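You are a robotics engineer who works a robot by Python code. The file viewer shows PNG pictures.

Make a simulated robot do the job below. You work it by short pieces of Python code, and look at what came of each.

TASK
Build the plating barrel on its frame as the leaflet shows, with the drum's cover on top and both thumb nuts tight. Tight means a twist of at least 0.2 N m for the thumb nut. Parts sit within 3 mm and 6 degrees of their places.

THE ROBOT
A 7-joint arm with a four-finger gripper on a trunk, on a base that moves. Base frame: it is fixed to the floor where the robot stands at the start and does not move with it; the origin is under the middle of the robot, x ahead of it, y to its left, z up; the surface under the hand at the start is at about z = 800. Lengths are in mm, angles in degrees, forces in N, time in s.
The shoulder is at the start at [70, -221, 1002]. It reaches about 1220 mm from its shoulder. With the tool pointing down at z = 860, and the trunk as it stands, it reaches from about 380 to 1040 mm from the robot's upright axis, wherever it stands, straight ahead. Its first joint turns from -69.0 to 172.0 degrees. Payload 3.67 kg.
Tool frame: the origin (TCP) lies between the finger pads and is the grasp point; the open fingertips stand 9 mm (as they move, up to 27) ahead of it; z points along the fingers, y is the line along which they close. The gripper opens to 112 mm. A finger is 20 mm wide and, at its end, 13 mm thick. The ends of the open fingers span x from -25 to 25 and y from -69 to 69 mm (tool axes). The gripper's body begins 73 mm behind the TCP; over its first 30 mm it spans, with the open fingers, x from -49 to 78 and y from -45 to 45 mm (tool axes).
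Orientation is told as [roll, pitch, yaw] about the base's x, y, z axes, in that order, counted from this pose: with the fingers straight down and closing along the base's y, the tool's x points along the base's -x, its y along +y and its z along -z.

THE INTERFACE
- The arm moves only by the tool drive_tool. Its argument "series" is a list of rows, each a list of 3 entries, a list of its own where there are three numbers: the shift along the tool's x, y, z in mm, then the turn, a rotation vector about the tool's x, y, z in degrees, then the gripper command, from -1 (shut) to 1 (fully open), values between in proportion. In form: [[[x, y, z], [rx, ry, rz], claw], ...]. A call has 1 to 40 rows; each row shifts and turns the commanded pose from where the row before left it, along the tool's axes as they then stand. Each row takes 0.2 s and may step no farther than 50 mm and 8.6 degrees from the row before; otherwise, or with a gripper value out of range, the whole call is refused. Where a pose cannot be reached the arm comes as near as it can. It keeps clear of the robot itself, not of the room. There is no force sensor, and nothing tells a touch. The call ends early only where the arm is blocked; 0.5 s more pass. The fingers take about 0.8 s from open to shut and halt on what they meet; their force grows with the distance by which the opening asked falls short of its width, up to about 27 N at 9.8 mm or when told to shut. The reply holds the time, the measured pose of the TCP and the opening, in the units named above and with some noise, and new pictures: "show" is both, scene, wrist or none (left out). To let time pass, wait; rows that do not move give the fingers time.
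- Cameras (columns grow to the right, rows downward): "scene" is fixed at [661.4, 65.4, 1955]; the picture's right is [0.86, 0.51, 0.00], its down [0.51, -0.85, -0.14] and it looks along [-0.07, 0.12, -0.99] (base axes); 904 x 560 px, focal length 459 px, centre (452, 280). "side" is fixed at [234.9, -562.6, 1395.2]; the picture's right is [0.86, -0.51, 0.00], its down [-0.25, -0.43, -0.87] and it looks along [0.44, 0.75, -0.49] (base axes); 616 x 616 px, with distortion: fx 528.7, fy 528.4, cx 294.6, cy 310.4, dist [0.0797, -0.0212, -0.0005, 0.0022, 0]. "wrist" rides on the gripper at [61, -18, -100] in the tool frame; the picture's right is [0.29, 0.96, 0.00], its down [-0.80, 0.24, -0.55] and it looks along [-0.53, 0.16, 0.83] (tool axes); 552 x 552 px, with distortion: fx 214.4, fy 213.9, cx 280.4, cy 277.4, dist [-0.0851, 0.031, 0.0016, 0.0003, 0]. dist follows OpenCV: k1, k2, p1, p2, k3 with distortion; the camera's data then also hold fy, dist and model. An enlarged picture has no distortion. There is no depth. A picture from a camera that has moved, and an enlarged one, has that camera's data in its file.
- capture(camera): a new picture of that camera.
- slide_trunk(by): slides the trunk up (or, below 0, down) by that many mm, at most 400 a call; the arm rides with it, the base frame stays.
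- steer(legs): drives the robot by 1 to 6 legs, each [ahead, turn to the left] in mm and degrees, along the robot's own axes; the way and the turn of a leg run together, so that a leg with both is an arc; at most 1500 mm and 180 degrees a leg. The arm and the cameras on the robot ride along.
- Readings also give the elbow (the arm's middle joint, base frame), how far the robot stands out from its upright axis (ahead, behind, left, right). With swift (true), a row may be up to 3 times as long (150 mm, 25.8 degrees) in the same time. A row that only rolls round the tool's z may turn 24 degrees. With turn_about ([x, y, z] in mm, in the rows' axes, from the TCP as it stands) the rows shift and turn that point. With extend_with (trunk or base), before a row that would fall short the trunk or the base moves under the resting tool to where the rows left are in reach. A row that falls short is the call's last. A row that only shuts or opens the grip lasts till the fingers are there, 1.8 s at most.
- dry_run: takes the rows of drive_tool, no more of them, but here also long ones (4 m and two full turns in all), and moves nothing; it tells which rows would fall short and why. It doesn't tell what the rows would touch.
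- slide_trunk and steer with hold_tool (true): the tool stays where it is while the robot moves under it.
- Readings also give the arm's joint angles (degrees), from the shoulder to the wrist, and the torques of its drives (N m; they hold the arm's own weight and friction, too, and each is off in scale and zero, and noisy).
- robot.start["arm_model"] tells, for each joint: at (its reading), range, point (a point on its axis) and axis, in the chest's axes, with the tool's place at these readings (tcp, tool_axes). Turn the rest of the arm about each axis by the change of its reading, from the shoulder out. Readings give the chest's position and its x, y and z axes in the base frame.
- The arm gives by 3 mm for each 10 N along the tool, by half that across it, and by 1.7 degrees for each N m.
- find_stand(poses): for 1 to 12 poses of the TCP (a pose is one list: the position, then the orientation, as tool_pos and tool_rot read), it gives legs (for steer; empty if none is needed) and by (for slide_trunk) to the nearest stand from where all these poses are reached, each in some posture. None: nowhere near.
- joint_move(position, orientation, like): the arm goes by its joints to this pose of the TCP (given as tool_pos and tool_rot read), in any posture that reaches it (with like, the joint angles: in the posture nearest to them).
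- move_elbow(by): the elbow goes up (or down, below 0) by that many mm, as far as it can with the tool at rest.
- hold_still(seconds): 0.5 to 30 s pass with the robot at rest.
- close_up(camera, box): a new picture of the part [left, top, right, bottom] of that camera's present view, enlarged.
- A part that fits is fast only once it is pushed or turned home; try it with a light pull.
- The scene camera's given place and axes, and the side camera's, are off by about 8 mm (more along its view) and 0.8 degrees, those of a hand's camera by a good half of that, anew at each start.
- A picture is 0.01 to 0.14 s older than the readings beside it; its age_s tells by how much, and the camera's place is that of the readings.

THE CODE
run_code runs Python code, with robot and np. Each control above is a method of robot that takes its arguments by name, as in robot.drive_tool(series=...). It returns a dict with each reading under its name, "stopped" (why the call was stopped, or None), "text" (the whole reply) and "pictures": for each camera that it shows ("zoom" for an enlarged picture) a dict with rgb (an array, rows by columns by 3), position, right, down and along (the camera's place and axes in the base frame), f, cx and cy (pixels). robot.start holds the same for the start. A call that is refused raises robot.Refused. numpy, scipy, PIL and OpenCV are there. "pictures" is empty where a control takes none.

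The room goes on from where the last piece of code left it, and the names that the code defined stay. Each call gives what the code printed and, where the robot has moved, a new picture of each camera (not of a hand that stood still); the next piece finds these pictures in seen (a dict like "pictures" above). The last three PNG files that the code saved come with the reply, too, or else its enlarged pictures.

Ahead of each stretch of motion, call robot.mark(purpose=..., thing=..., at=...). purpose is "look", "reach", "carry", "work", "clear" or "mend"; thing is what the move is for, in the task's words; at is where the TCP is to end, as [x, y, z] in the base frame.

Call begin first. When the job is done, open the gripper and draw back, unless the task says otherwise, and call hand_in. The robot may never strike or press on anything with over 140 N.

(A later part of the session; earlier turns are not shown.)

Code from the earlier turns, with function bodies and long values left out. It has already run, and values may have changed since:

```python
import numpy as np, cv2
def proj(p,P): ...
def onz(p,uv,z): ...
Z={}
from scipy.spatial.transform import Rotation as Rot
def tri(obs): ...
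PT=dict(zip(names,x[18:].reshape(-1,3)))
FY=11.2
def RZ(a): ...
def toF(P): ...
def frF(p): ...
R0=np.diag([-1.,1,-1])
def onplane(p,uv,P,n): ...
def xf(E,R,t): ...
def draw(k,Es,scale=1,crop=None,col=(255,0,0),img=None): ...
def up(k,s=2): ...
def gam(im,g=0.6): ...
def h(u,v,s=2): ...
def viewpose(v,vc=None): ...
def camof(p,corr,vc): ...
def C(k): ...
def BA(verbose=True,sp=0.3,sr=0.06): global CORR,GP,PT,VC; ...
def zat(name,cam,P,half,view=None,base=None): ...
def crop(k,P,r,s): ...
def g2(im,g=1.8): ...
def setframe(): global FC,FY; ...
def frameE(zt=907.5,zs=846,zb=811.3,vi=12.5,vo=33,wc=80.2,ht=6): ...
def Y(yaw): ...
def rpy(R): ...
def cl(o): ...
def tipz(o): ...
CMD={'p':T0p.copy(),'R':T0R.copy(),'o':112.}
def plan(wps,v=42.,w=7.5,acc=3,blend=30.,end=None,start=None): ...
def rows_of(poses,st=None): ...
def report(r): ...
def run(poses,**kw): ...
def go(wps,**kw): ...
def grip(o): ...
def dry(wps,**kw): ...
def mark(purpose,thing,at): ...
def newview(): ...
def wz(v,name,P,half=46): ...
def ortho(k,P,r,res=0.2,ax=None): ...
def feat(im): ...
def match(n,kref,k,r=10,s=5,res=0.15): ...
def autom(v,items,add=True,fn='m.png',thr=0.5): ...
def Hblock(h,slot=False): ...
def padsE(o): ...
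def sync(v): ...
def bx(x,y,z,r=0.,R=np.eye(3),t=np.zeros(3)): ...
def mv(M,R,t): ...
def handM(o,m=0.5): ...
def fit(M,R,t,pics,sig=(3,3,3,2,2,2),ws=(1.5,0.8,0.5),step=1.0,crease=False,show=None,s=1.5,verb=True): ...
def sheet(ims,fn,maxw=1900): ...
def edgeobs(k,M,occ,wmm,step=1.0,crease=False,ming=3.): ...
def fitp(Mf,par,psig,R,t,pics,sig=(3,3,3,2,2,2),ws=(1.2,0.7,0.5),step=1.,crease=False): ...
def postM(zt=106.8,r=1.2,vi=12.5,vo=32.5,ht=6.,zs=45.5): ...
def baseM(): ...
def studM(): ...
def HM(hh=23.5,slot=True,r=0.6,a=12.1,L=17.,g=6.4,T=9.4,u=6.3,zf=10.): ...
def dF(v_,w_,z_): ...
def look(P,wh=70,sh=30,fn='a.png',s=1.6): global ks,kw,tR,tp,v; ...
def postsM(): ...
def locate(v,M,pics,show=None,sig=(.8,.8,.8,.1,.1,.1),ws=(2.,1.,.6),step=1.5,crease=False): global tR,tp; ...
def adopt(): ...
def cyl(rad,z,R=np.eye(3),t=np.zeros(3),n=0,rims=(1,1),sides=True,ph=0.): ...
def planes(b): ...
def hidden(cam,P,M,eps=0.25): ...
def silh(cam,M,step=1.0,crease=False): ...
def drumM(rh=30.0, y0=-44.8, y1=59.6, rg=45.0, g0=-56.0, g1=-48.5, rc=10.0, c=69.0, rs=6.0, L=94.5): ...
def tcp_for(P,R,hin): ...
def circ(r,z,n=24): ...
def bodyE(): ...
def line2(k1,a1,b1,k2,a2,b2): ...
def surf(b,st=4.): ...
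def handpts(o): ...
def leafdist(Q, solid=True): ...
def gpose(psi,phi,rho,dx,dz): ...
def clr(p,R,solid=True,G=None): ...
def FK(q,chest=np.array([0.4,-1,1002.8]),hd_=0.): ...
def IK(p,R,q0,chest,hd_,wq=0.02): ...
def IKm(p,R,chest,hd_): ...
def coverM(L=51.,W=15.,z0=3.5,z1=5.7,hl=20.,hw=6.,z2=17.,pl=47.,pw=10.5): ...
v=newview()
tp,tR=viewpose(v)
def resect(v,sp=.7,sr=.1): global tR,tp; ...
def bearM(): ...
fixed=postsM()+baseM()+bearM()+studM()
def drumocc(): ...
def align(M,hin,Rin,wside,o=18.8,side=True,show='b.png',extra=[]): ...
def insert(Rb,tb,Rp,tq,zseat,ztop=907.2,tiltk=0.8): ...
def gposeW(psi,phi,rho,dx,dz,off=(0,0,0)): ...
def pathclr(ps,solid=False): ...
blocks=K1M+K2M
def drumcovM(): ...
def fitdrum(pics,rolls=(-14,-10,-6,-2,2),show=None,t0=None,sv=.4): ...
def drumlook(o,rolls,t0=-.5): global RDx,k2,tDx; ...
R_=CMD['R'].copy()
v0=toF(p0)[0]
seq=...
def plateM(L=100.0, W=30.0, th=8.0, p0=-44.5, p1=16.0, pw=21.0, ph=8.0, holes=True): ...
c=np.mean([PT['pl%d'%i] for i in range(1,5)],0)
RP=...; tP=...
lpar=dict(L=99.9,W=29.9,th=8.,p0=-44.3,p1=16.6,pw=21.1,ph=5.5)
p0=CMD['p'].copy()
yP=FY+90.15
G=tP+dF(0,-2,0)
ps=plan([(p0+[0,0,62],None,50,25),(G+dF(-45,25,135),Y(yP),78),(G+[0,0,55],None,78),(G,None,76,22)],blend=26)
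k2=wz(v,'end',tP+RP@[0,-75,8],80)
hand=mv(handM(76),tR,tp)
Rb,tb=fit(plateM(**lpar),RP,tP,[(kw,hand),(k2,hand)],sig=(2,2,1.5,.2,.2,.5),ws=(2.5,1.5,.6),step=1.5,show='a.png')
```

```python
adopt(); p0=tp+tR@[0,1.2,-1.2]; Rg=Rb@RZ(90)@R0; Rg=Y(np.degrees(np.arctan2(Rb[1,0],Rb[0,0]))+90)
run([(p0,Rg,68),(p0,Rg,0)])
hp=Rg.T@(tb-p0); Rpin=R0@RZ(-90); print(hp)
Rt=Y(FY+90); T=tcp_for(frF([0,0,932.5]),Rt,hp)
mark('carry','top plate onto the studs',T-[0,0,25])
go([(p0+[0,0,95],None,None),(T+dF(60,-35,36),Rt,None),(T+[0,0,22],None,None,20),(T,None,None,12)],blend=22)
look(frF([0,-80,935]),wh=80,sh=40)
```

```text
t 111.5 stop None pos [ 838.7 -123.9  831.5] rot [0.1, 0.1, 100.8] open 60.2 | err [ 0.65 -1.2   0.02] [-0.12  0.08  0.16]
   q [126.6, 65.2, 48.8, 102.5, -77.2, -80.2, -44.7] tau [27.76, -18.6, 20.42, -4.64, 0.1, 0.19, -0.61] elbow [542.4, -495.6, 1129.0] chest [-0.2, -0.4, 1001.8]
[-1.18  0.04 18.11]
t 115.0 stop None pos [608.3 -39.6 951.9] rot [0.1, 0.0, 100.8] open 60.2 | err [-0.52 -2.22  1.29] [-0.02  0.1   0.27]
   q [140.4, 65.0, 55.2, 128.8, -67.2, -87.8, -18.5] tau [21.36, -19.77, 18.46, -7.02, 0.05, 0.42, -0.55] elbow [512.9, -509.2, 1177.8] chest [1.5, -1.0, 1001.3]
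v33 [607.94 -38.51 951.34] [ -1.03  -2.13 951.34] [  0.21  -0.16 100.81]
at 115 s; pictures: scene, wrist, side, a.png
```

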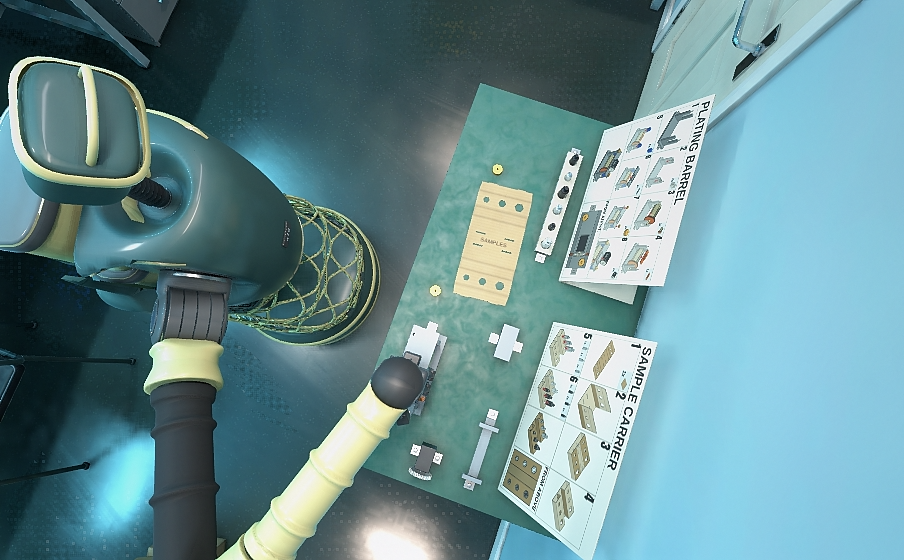

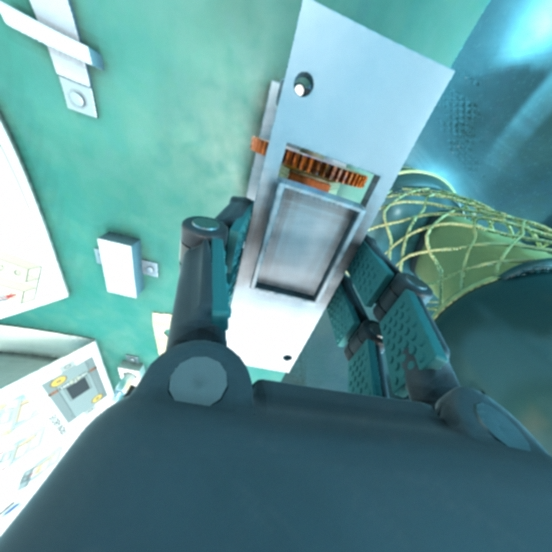

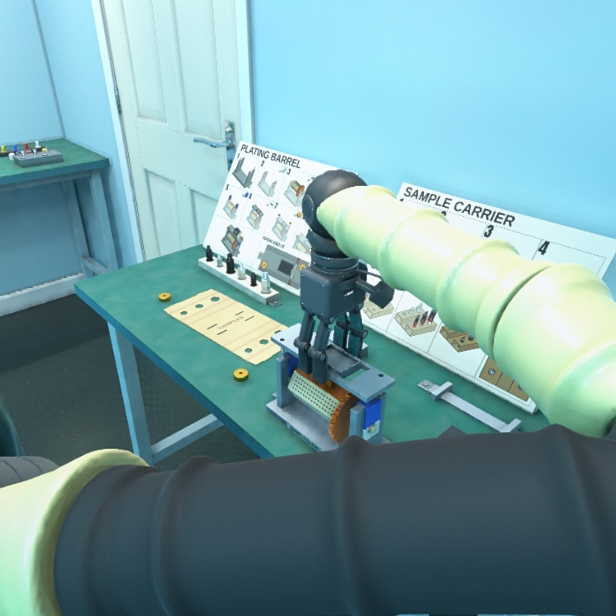

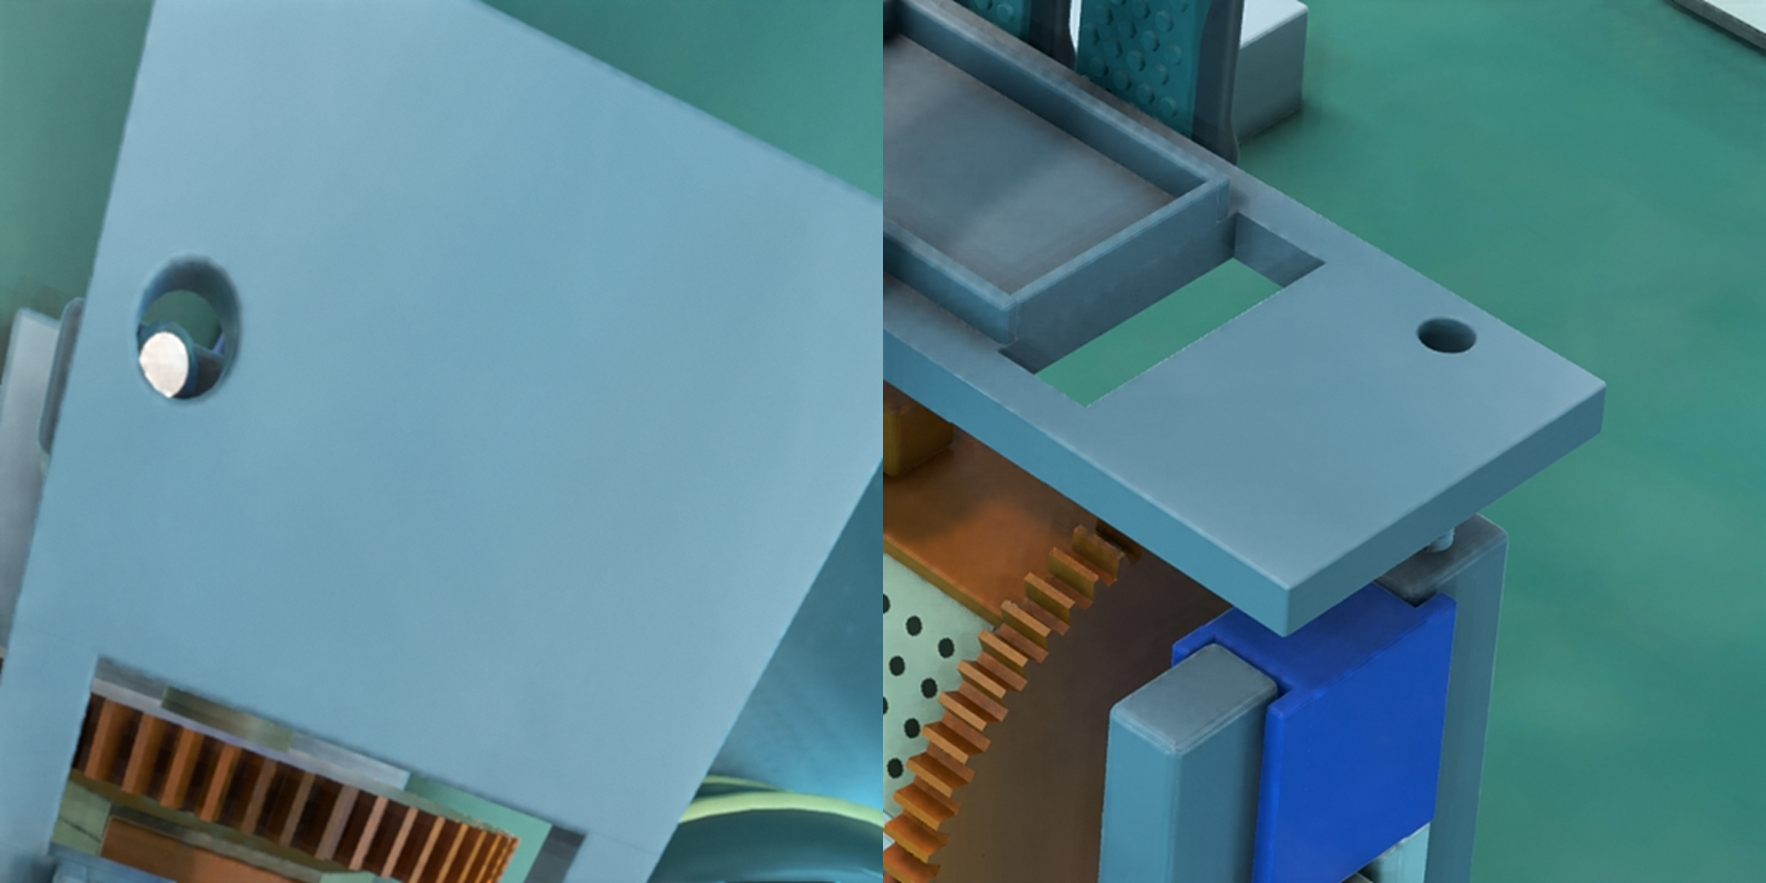

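```python
import inspect
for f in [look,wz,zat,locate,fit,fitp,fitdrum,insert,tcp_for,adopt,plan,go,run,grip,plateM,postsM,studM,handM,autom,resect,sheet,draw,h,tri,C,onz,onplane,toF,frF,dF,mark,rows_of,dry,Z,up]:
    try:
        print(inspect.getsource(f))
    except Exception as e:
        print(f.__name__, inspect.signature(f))
print(lpar, v, kw, ks, tp, rpy(tR), CMD['p'], rpy(CMD['R']), CMD['o'])
```

```text
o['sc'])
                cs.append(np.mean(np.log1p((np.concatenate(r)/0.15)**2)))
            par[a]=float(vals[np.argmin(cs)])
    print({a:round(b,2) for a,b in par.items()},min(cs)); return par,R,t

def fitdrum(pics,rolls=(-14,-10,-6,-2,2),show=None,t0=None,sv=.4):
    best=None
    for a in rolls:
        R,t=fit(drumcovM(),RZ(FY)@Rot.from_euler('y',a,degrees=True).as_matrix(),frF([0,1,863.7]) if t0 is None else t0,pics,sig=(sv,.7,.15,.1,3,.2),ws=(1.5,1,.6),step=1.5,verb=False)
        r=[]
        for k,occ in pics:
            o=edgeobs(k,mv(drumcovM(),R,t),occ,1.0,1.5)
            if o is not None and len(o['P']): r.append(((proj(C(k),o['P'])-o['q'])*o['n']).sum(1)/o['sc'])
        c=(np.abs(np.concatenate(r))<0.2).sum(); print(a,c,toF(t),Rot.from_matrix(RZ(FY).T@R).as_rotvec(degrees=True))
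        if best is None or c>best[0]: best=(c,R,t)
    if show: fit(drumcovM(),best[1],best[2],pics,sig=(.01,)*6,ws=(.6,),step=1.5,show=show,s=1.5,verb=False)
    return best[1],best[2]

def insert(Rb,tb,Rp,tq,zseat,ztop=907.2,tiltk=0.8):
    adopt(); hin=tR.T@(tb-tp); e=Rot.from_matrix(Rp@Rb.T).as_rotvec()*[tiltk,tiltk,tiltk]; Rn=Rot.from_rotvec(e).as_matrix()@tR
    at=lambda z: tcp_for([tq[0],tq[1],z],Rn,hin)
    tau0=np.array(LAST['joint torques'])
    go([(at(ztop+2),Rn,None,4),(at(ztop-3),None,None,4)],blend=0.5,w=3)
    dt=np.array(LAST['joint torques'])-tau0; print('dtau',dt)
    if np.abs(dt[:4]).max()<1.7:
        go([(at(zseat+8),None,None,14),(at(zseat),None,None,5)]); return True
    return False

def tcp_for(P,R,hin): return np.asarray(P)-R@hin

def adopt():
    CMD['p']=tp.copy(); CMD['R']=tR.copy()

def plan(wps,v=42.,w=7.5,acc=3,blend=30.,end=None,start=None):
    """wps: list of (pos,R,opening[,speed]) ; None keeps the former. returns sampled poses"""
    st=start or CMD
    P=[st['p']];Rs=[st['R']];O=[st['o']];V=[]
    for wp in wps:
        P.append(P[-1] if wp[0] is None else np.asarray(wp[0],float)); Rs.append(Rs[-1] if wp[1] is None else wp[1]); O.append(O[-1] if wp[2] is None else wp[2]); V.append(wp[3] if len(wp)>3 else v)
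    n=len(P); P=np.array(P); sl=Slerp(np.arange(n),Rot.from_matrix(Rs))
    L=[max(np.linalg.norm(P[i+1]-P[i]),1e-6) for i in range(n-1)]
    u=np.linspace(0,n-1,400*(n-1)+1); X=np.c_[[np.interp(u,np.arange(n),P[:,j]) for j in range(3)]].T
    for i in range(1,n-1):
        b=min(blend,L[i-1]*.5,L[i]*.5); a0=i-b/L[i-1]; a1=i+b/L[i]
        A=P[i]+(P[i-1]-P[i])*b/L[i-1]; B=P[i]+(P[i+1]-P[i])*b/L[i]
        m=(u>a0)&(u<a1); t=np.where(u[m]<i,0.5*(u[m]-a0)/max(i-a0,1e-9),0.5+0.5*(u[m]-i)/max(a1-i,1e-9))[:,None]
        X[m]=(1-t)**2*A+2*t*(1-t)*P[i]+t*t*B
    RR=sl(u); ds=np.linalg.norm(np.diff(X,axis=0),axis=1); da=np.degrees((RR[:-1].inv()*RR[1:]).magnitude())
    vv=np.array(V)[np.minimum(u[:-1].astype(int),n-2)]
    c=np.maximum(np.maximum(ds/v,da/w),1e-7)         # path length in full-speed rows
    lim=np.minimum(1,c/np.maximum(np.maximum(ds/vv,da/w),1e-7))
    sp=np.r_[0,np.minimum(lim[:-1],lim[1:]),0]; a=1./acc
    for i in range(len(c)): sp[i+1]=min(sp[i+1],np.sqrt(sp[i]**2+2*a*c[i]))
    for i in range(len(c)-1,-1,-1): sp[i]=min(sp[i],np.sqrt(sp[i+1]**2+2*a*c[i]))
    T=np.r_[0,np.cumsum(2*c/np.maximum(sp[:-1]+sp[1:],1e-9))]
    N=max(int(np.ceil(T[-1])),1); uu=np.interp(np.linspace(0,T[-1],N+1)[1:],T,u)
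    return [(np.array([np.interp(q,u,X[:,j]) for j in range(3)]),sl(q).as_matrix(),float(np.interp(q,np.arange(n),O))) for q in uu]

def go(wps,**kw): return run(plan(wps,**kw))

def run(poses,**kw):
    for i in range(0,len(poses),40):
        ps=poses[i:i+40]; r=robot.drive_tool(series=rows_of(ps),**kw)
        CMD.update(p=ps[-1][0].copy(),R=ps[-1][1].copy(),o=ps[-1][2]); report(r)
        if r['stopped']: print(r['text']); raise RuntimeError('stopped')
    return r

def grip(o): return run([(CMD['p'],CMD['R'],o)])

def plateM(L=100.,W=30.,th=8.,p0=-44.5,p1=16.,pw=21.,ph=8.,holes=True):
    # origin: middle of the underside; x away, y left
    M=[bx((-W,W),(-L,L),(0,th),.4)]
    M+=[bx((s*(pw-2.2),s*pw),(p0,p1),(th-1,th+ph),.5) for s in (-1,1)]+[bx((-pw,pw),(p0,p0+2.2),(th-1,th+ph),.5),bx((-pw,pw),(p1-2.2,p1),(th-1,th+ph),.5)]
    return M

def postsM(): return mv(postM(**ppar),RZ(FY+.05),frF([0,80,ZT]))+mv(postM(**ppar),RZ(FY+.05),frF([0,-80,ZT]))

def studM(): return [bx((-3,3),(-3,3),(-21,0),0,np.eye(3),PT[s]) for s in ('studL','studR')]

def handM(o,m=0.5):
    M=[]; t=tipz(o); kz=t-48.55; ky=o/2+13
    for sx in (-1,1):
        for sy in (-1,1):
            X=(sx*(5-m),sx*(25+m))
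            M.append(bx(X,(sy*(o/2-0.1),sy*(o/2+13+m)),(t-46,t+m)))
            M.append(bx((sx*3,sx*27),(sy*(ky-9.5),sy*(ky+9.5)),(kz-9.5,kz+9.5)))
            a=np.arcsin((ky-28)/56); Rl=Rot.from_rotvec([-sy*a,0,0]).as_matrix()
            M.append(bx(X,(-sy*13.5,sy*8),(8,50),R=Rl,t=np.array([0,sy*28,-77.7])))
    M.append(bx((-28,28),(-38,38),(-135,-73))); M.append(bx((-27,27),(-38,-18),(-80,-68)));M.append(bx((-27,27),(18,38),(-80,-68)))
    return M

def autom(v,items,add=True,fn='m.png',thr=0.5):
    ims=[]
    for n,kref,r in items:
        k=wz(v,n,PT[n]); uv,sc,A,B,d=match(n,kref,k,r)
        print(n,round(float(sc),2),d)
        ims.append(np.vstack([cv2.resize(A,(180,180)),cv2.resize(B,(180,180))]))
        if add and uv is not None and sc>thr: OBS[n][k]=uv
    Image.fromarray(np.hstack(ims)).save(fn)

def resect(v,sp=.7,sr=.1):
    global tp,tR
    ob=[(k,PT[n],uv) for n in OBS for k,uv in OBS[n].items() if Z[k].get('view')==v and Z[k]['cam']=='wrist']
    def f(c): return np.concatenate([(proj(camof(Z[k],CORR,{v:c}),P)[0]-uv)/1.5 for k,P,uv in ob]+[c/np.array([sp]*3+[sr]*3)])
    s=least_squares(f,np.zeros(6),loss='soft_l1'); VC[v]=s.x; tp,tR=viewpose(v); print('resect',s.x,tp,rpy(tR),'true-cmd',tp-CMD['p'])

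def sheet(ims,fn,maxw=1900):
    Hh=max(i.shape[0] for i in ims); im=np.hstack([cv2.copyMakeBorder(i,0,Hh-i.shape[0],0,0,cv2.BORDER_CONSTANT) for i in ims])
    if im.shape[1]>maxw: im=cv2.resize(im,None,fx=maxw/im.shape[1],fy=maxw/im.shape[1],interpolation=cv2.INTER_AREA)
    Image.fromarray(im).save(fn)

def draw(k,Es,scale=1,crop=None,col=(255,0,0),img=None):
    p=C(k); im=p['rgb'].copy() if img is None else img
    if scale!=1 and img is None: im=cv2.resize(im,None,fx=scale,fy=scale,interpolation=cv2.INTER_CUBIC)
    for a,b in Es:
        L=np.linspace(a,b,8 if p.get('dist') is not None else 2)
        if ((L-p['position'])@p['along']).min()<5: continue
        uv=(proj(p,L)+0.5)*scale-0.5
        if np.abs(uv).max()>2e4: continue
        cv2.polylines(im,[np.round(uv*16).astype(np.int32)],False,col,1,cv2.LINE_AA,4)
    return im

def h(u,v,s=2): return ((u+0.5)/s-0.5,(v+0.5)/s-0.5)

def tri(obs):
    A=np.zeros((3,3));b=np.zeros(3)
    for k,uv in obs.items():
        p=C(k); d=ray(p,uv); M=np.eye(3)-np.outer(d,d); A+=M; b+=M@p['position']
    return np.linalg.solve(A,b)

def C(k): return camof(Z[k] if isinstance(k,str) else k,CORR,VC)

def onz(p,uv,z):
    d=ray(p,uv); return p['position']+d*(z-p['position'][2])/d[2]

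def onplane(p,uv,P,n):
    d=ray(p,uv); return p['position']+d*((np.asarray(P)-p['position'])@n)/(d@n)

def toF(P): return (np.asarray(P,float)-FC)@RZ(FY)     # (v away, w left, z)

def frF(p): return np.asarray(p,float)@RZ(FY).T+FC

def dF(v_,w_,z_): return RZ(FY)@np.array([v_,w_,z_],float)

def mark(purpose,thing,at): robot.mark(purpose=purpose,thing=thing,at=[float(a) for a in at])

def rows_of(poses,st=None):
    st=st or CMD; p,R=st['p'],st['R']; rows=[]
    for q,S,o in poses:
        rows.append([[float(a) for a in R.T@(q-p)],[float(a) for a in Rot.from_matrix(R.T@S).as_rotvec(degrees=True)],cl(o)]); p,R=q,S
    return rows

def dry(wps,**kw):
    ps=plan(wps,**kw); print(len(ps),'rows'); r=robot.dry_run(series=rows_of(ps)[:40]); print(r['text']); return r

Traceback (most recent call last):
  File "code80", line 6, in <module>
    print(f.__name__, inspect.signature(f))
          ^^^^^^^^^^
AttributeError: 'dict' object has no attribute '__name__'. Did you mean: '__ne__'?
at 115 s; pictures: none, as the robot has not moved
```

```python
print(lpar, v, kw, ks, tp, rpy(tR), CMD['p'], rpy(CMD['R']), CMD['o'])
```

```text
{'L': 99.9, 'W': 29.9, 'th': 8.0, 'p0': -44.3, 'p1': 16.6, 'pw': 21.1, 'ph': 5.5} v33 v33_hand v33_side [607.94 -38.51 951.34] [  0.21  -0.16 100.81] [608.82 -37.38 950.61] [  0.     0.   100.53] 0.0
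at 115 s; pictures: none, as the robot has not moved
```

```python
Pc=frF([0,0,935])
k1=wz(v,'stR',PT['studR'],40); k2=wz(v,'wide',frF([0,-20,935]),140)
zat('s_top','scene',Pc,56); zat('d_top','side',Pc,75); zat('d_topL','side',PT['studL'],46); zat('d_topR','side',PT['studR'],46)
sheet([up(k1,1.2),up(k2,1.2),up('s_top',.7)],'a.png')
sheet([up('d_top',1),up('d_topL',1),up('d_topR',1)],'b.png')
```

```text
at 115 s; pictures: a.png, b.png
```

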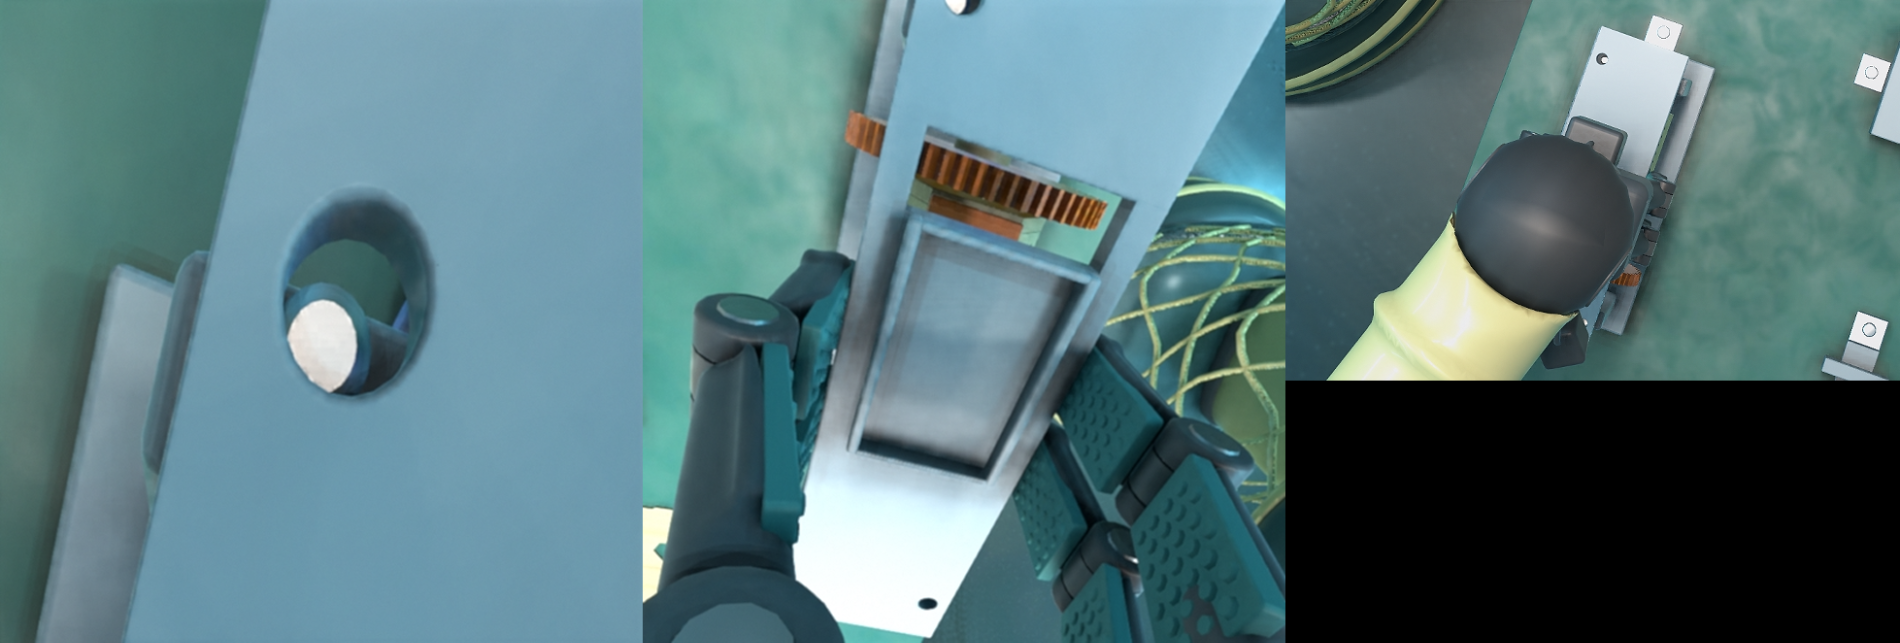

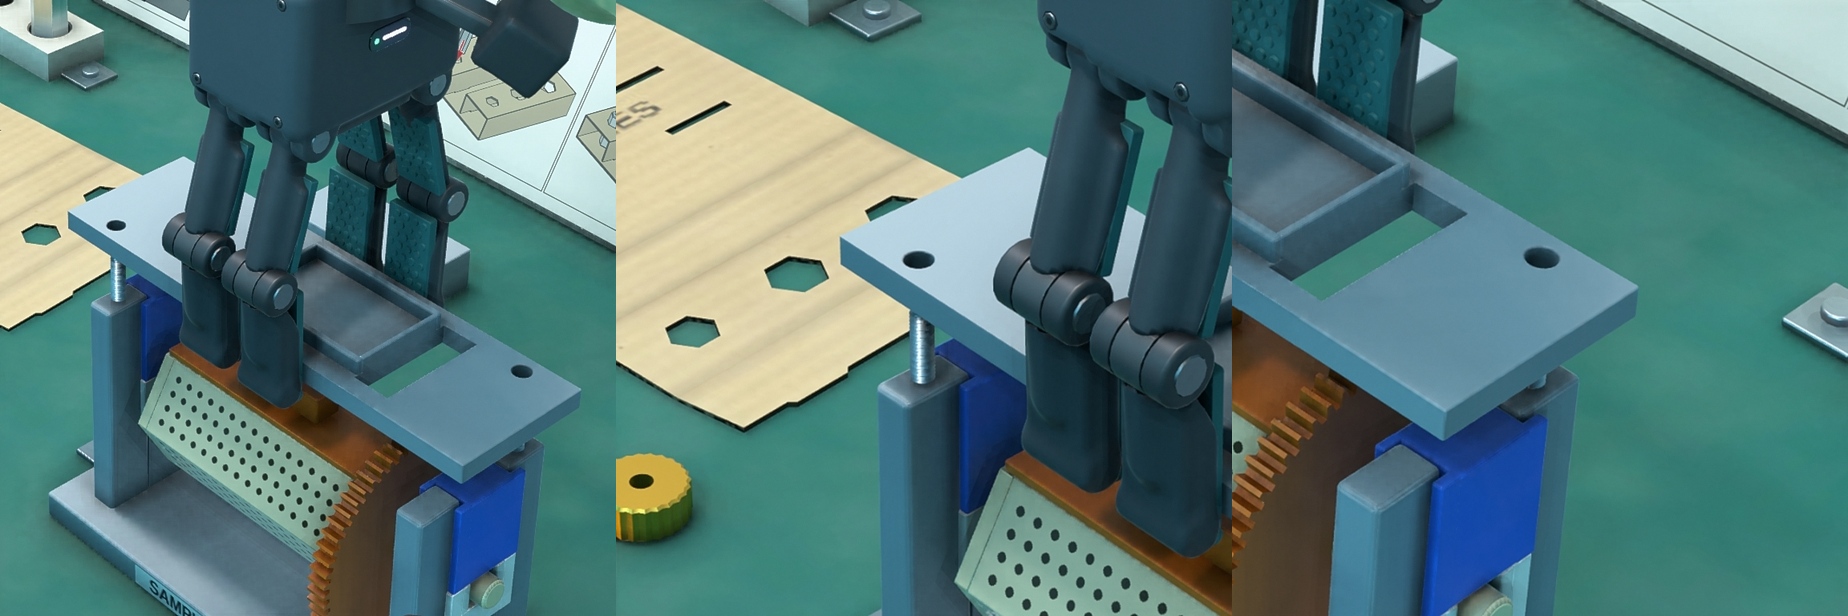

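```python
def plateH(**kw):
    M=plateM(**lpar)
    return M
Rp0=tR@Rpin; tp0=tp+tR@hp
print('by arm',toF(tp0),Rot.from_matrix(RZ(FY).T@Rp0).as_rotvec(degrees=True))
zat('s_topL','scene',PT['studL']+[0,0,8],47)
occH=mv(handM(60.2,1.5),tR,tp)
arm=[bx((-60,110),(-70,70),(-400,-73),0,tR,tp)]
Rq,tq=fit(plateM(**lpar),Rp0,tp0,[('d_topL',occH+arm),('d_topR',occH+arm),('s_topL',occH+arm)],sig=(1.5,1.5,1.5,.3,.3,.4),ws=(2,1,.6),crease=True,show='a.png',s=1)
print('fixed cams',toF(tq),Rot.from_matrix(RZ(FY).T@Rq).as_rotvec(degrees=True))
Rw,tw=fit(plateM(**lpar),Rp0,tp0,[(k1,occH),(k2,occH),(kw,occH)],sig=(1.5,1.5,1.5,.5,.5,.5),ws=(2,1,.6),crease=True,show='b.png',s=1)
print('wrist',toF(tw),Rot.from_matrix(RZ(FY).T@Rw).as_rotvec(degrees=True),'in hand',tR.T@(tw-tp))
```

```text
by arm [ -1.14  -0.9  933.24] [0.16 0.21 0.28]
fit d [ 0.48  1.07 -0.05  0.08 -0.31  0.03] sd [0.04 0.04 0.05 0.02 0.07 0.03] n [111, 220, 154] mad 0.07
fixed cams [ -0.66   0.17 933.19] [ 0.24 -0.1   0.31]
fit d [ 0.08 -0.16 -0.13 -0.1  -0.98 -0.25] sd [0.04 0.05 0.09 0.08 0.17 0.04] n [23, 389, 60] mad 0.05
wrist [ -1.06  -1.06 933.1 ] [ 0.06 -0.76  0.03] in hand [-1.02 -0.04 18.25]
at 115 s; pictures: a.png, b.png
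```

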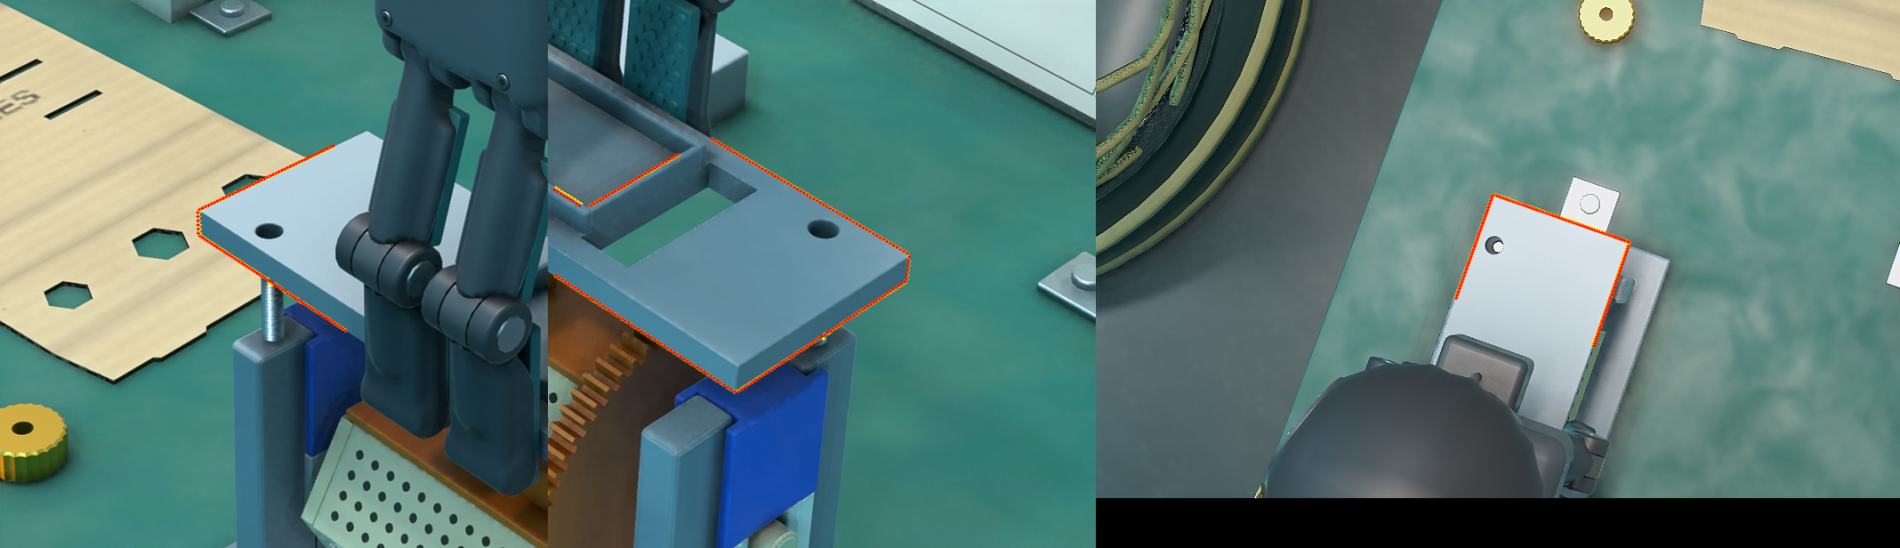

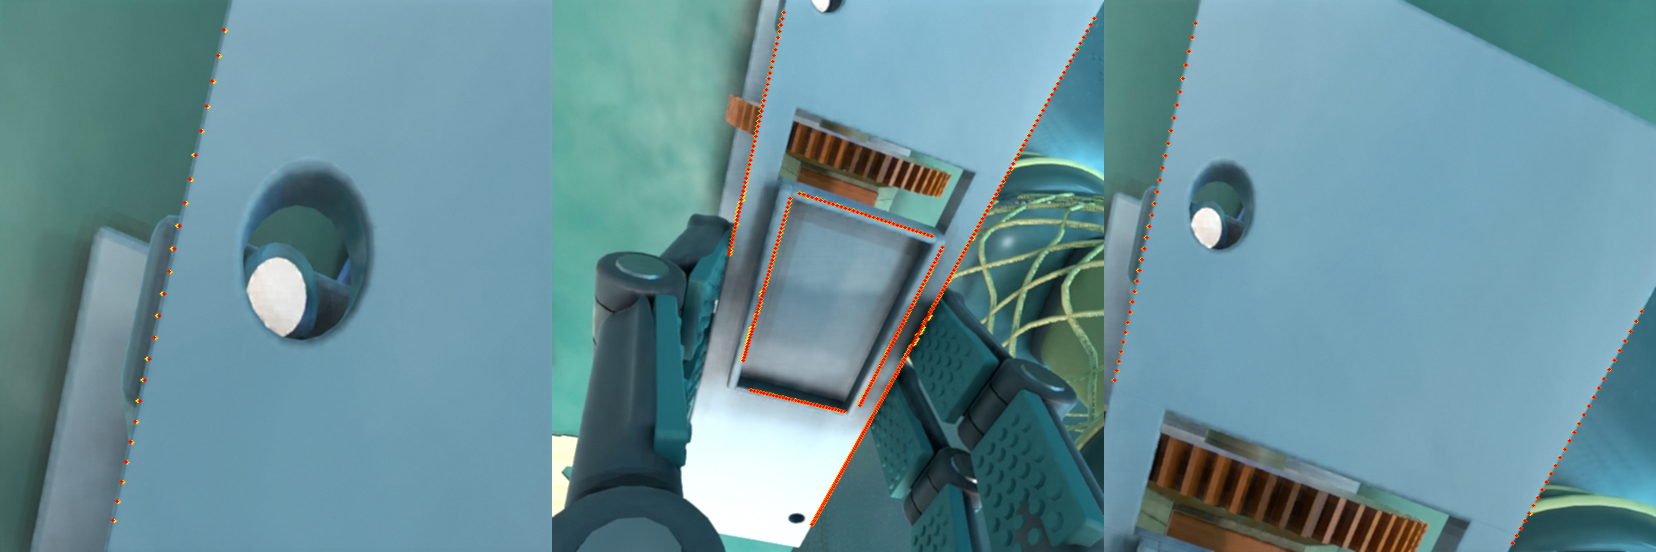

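```python
a=onz(C(k1),(306.5,252),941.2); b=onz(C(k1),(277,297),927.65); print('R hole',toF(a),'stud',toF(b),'hole-stud',toF(a)-toF(b))
im=cv2.resize(Z['s_topL']['rgb'][246:306,418:478],None,fx=12,fy=12,interpolation=cv2.INTER_CUBIC)
for P,r,c in [(PT['studL'],2.2,(255,0,0)),(tq+Rq@np.array([-22.58,80,8]),3.8,(0,255,0))]:
    uv=(proj(C('s_topL'),np.array([P+[r*np.cos(t),r*np.sin(t),0] for t in np.linspace(0,6.283,40)]))-[418,246]+.5)*12-.5
    cv2.polylines(im,[np.round(uv).astype(np.int32)],False,c,1,cv2.LINE_AA)
ims=[im]
for k,sg in (('d_topL',1),('d_topR',-1)):
    P=tq+Rq@np.array([-22.58*sg,80*sg,8]); c0=np.round(proj(C(k),P)[0]).astype(int)-30
    im=cv2.resize(Z[k]['rgb'][c0[1]:c0[1]+60,c0[0]:c0[0]+60],None,fx=9,fy=9,interpolation=cv2.INTER_CUBIC)
    uv=(proj(C(k),np.array([P+[3.8*np.cos(t),3.8*np.sin(t),0] for t in np.linspace(0,6.283,40)]))-c0+.5)*9-.5
    cv2.polylines(im,[np.round(uv).astype(np.int32)],False,(255,0,0),1,cv2.LINE_AA); ims.append(im)
sheet(ims,'a.png')
```

```text
R hole [ 21.38 -79.13 941.2 ] stud [ 22.08 -79.11 927.65] hole-stud [-0.7  -0.02 13.55]
at 115 s; pictures: a.png
```

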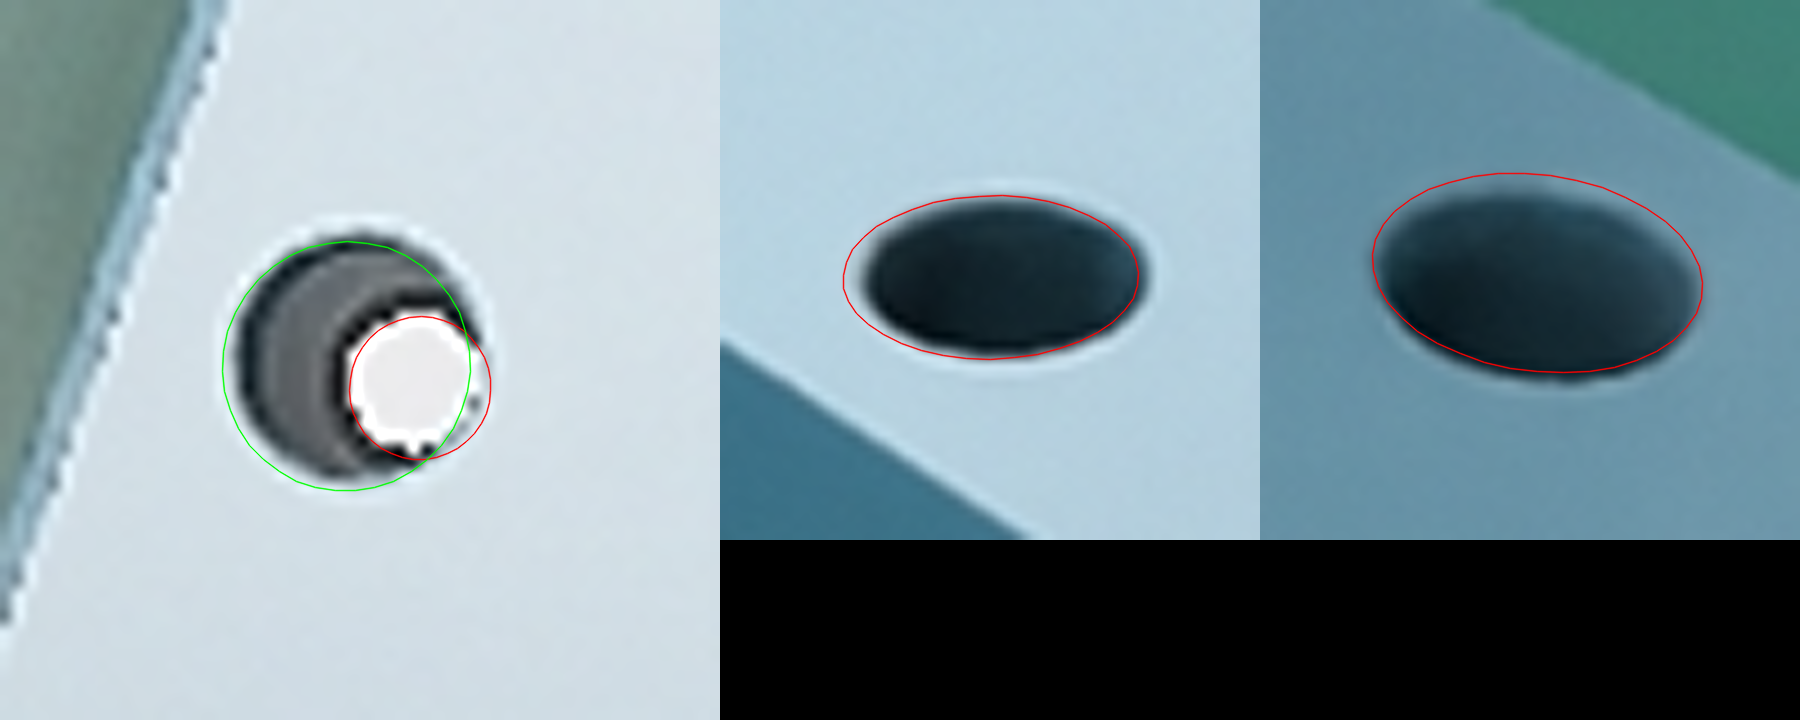

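```python
Rb=RZ(FY)@Rot.from_rotvec([0.24,-0.3,0.05],degrees=True).as_matrix(); tb=frF([-0.65,0.15,933.19])
mark('carry','top plate',frF([0,-1,925]))
ok=insert(Rb,tb,RZ(FY),frF([0,0,0]),907.1,ztop=927.65); print(ok)
look(PT['studR'],60,75,'a.png',1.5)
```

```text
t 115.8 stop None pos [608.5 -39.1 944.5] rot [0.1, 0.1, 100.8] open 60.2 | err [-0.17 -0.64  1.69] [-0.   -0.36  0.03]
   q [140.0, 65.1, 54.7, 129.1, -68.0, -87.2, -18.3] tau [21.95, -19.39, 18.61, -7.03, 0.18, 0.4, -0.58] elbow [513.5, -509.6, 1177.3] chest [1.5, -1.0, 1001.3]
dtau [ 0.59  0.38  0.15 -0.01  0.13 -0.02 -0.03]
t 117.2 stop None pos [607.7 -38.9 925.1] rot [0.1, 0.1, 100.8] open 60.2 | err [-0.97 -0.44 -0.16] [-0.   -0.36  0.03]
   q [139.1, 65.2, 53.7, 129.9, -69.5, -85.7, -18.0] tau [20.83, -20.76, 17.82, -6.64, 0.25, 0.19, -0.53] elbow [513.1, -511.0, 1172.5] chest [1.6, -1.1, 1001.4]
True
v34 [606.84 -37.07 926.4 ] [ -1.85  -0.52 926.4 ] [  0.08   0.02 100.81]
at 117 s; pictures: scene, wrist, side, a.png
```

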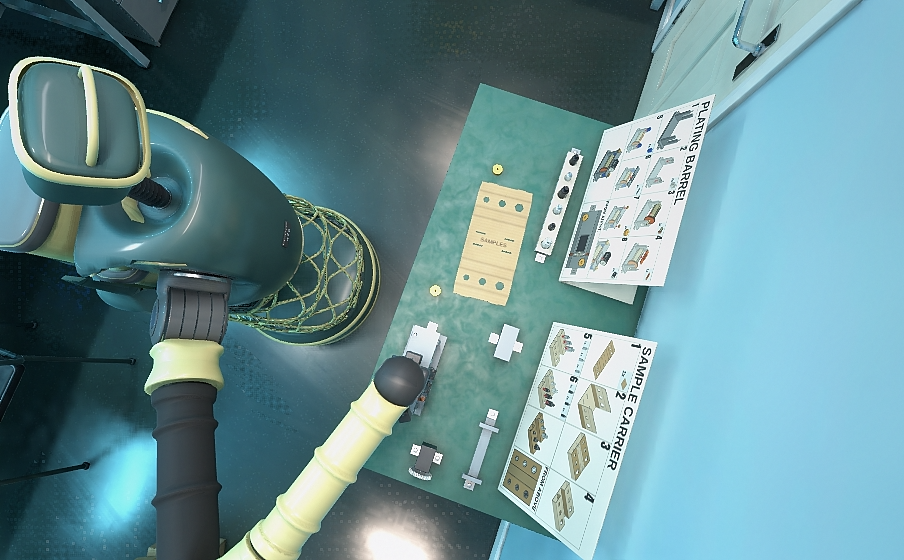

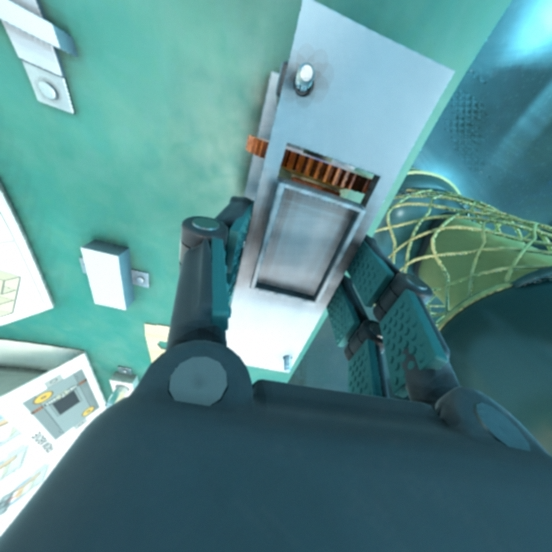

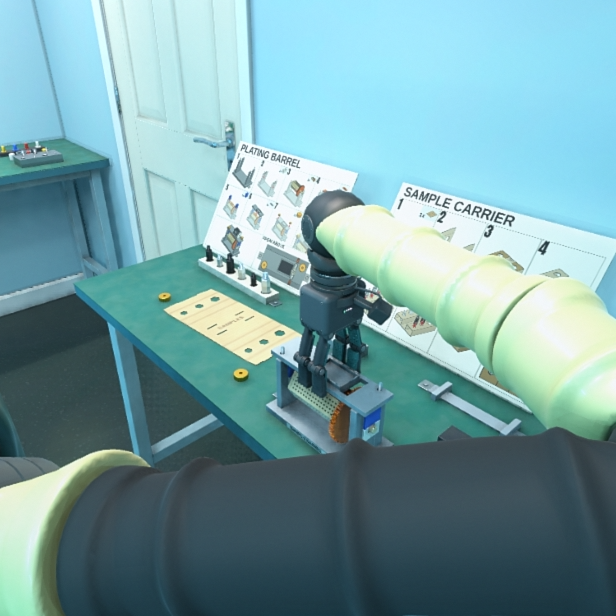

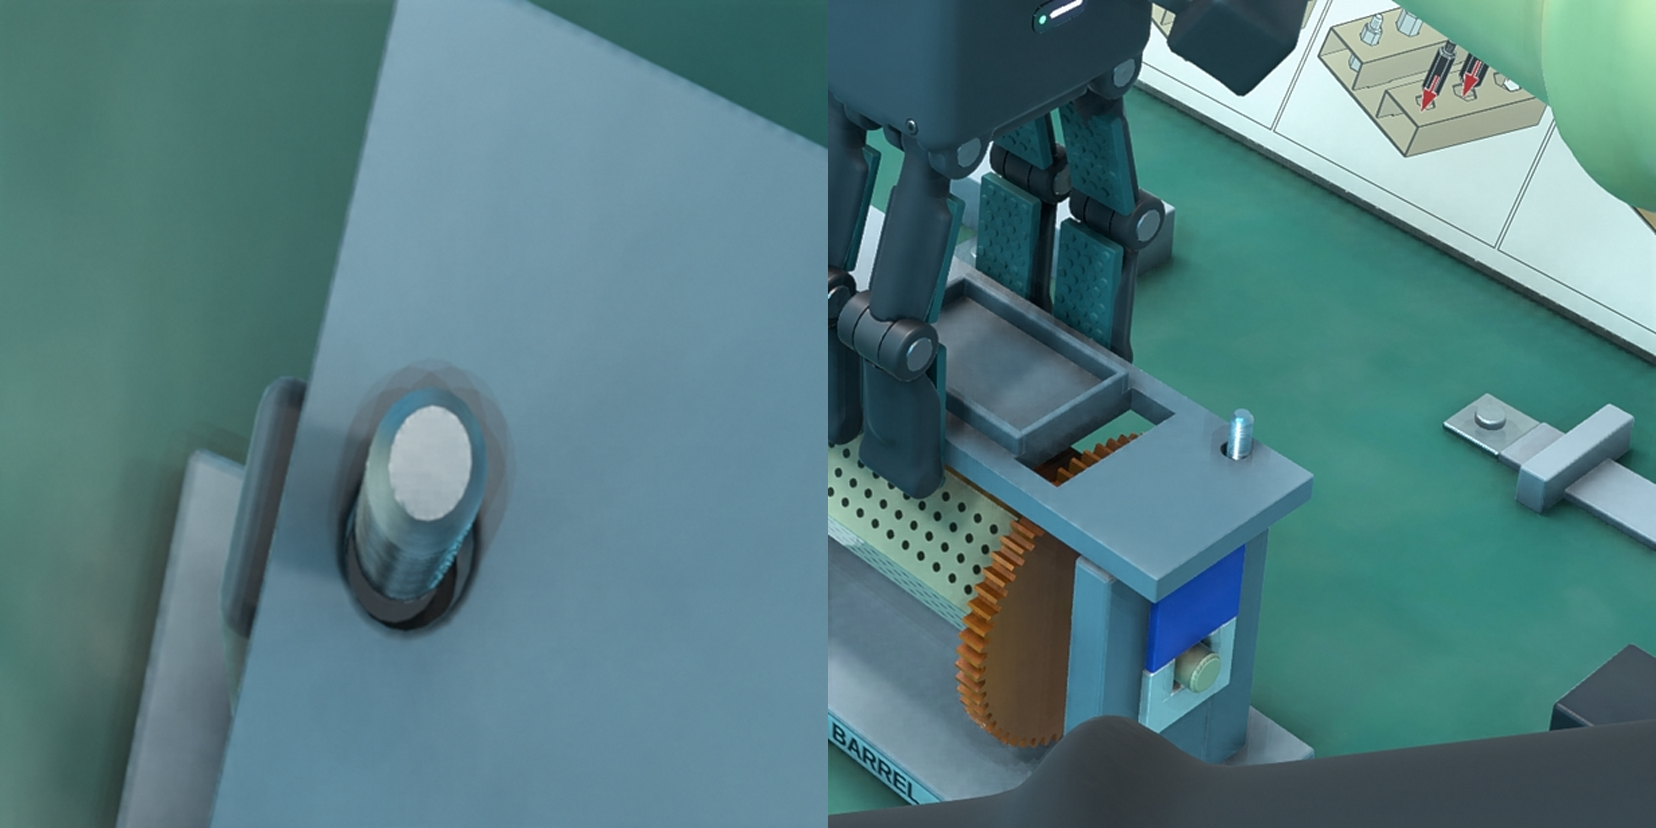

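```python
zat('s_topL','scene',PT['studL'],47); zat('d_topL','side',PT['studL'],46); zat('d_topR','side',PT['studR'],46)
occH=mv(handM(60.2,1.5),tR,tp); arm=[bx((-60,110),(-70,70),(-400,-73),0,tR,tp)]
Rq,tq=fit(plateM(**lpar),RZ(FY),frF([0,0,907.3]),[('d_topL',occH+arm),('d_topR',occH+arm),('s_topL',occH+arm)],sig=(1.5,1.5,1.5,.3,.3,.4),ws=(2,1,.6),crease=True,show='a.png',s=1)
print('fixed cams',toF(tq),Rot.from_matrix(RZ(FY).T@Rq).as_rotvec(degrees=True))
for n in ('nut1','nut2'):
    zat('s_'+n,'scene',PT[n],47); zat('d_'+n,'side',PT[n],40); print(PT[n])
def crop(k,P,r,s):
    c0=np.round(proj(C(k),P)[0]).astype(int)-r; c0=np.maximum(c0,0)
    return cv2.resize(Z[k]['rgb'][c0[1]:c0[1]+2*r,c0[0]:c0[0]+2*r],None,fx=s,fy=s,interpolation=cv2.INTER_CUBIC)
sheet([crop(a+n,PT[n],75,3.1) for n in ('nut1','nut2') for a in ('s_','d_')],'b.png')
```

```text
fit d [-0.27  0.8   0.23  0.17 -0.18  0.25] sd [0.04 0.04 0.05 0.02 0.07 0.03] n [107, 208, 152] mad 0.06
fixed cams [ -0.27   0.8  907.53] [ 0.17 -0.18  0.25]
[550.02 154.77 810.49]
[529.88 508.63 810.51]
at 117 s; pictures: a.png, b.png
```

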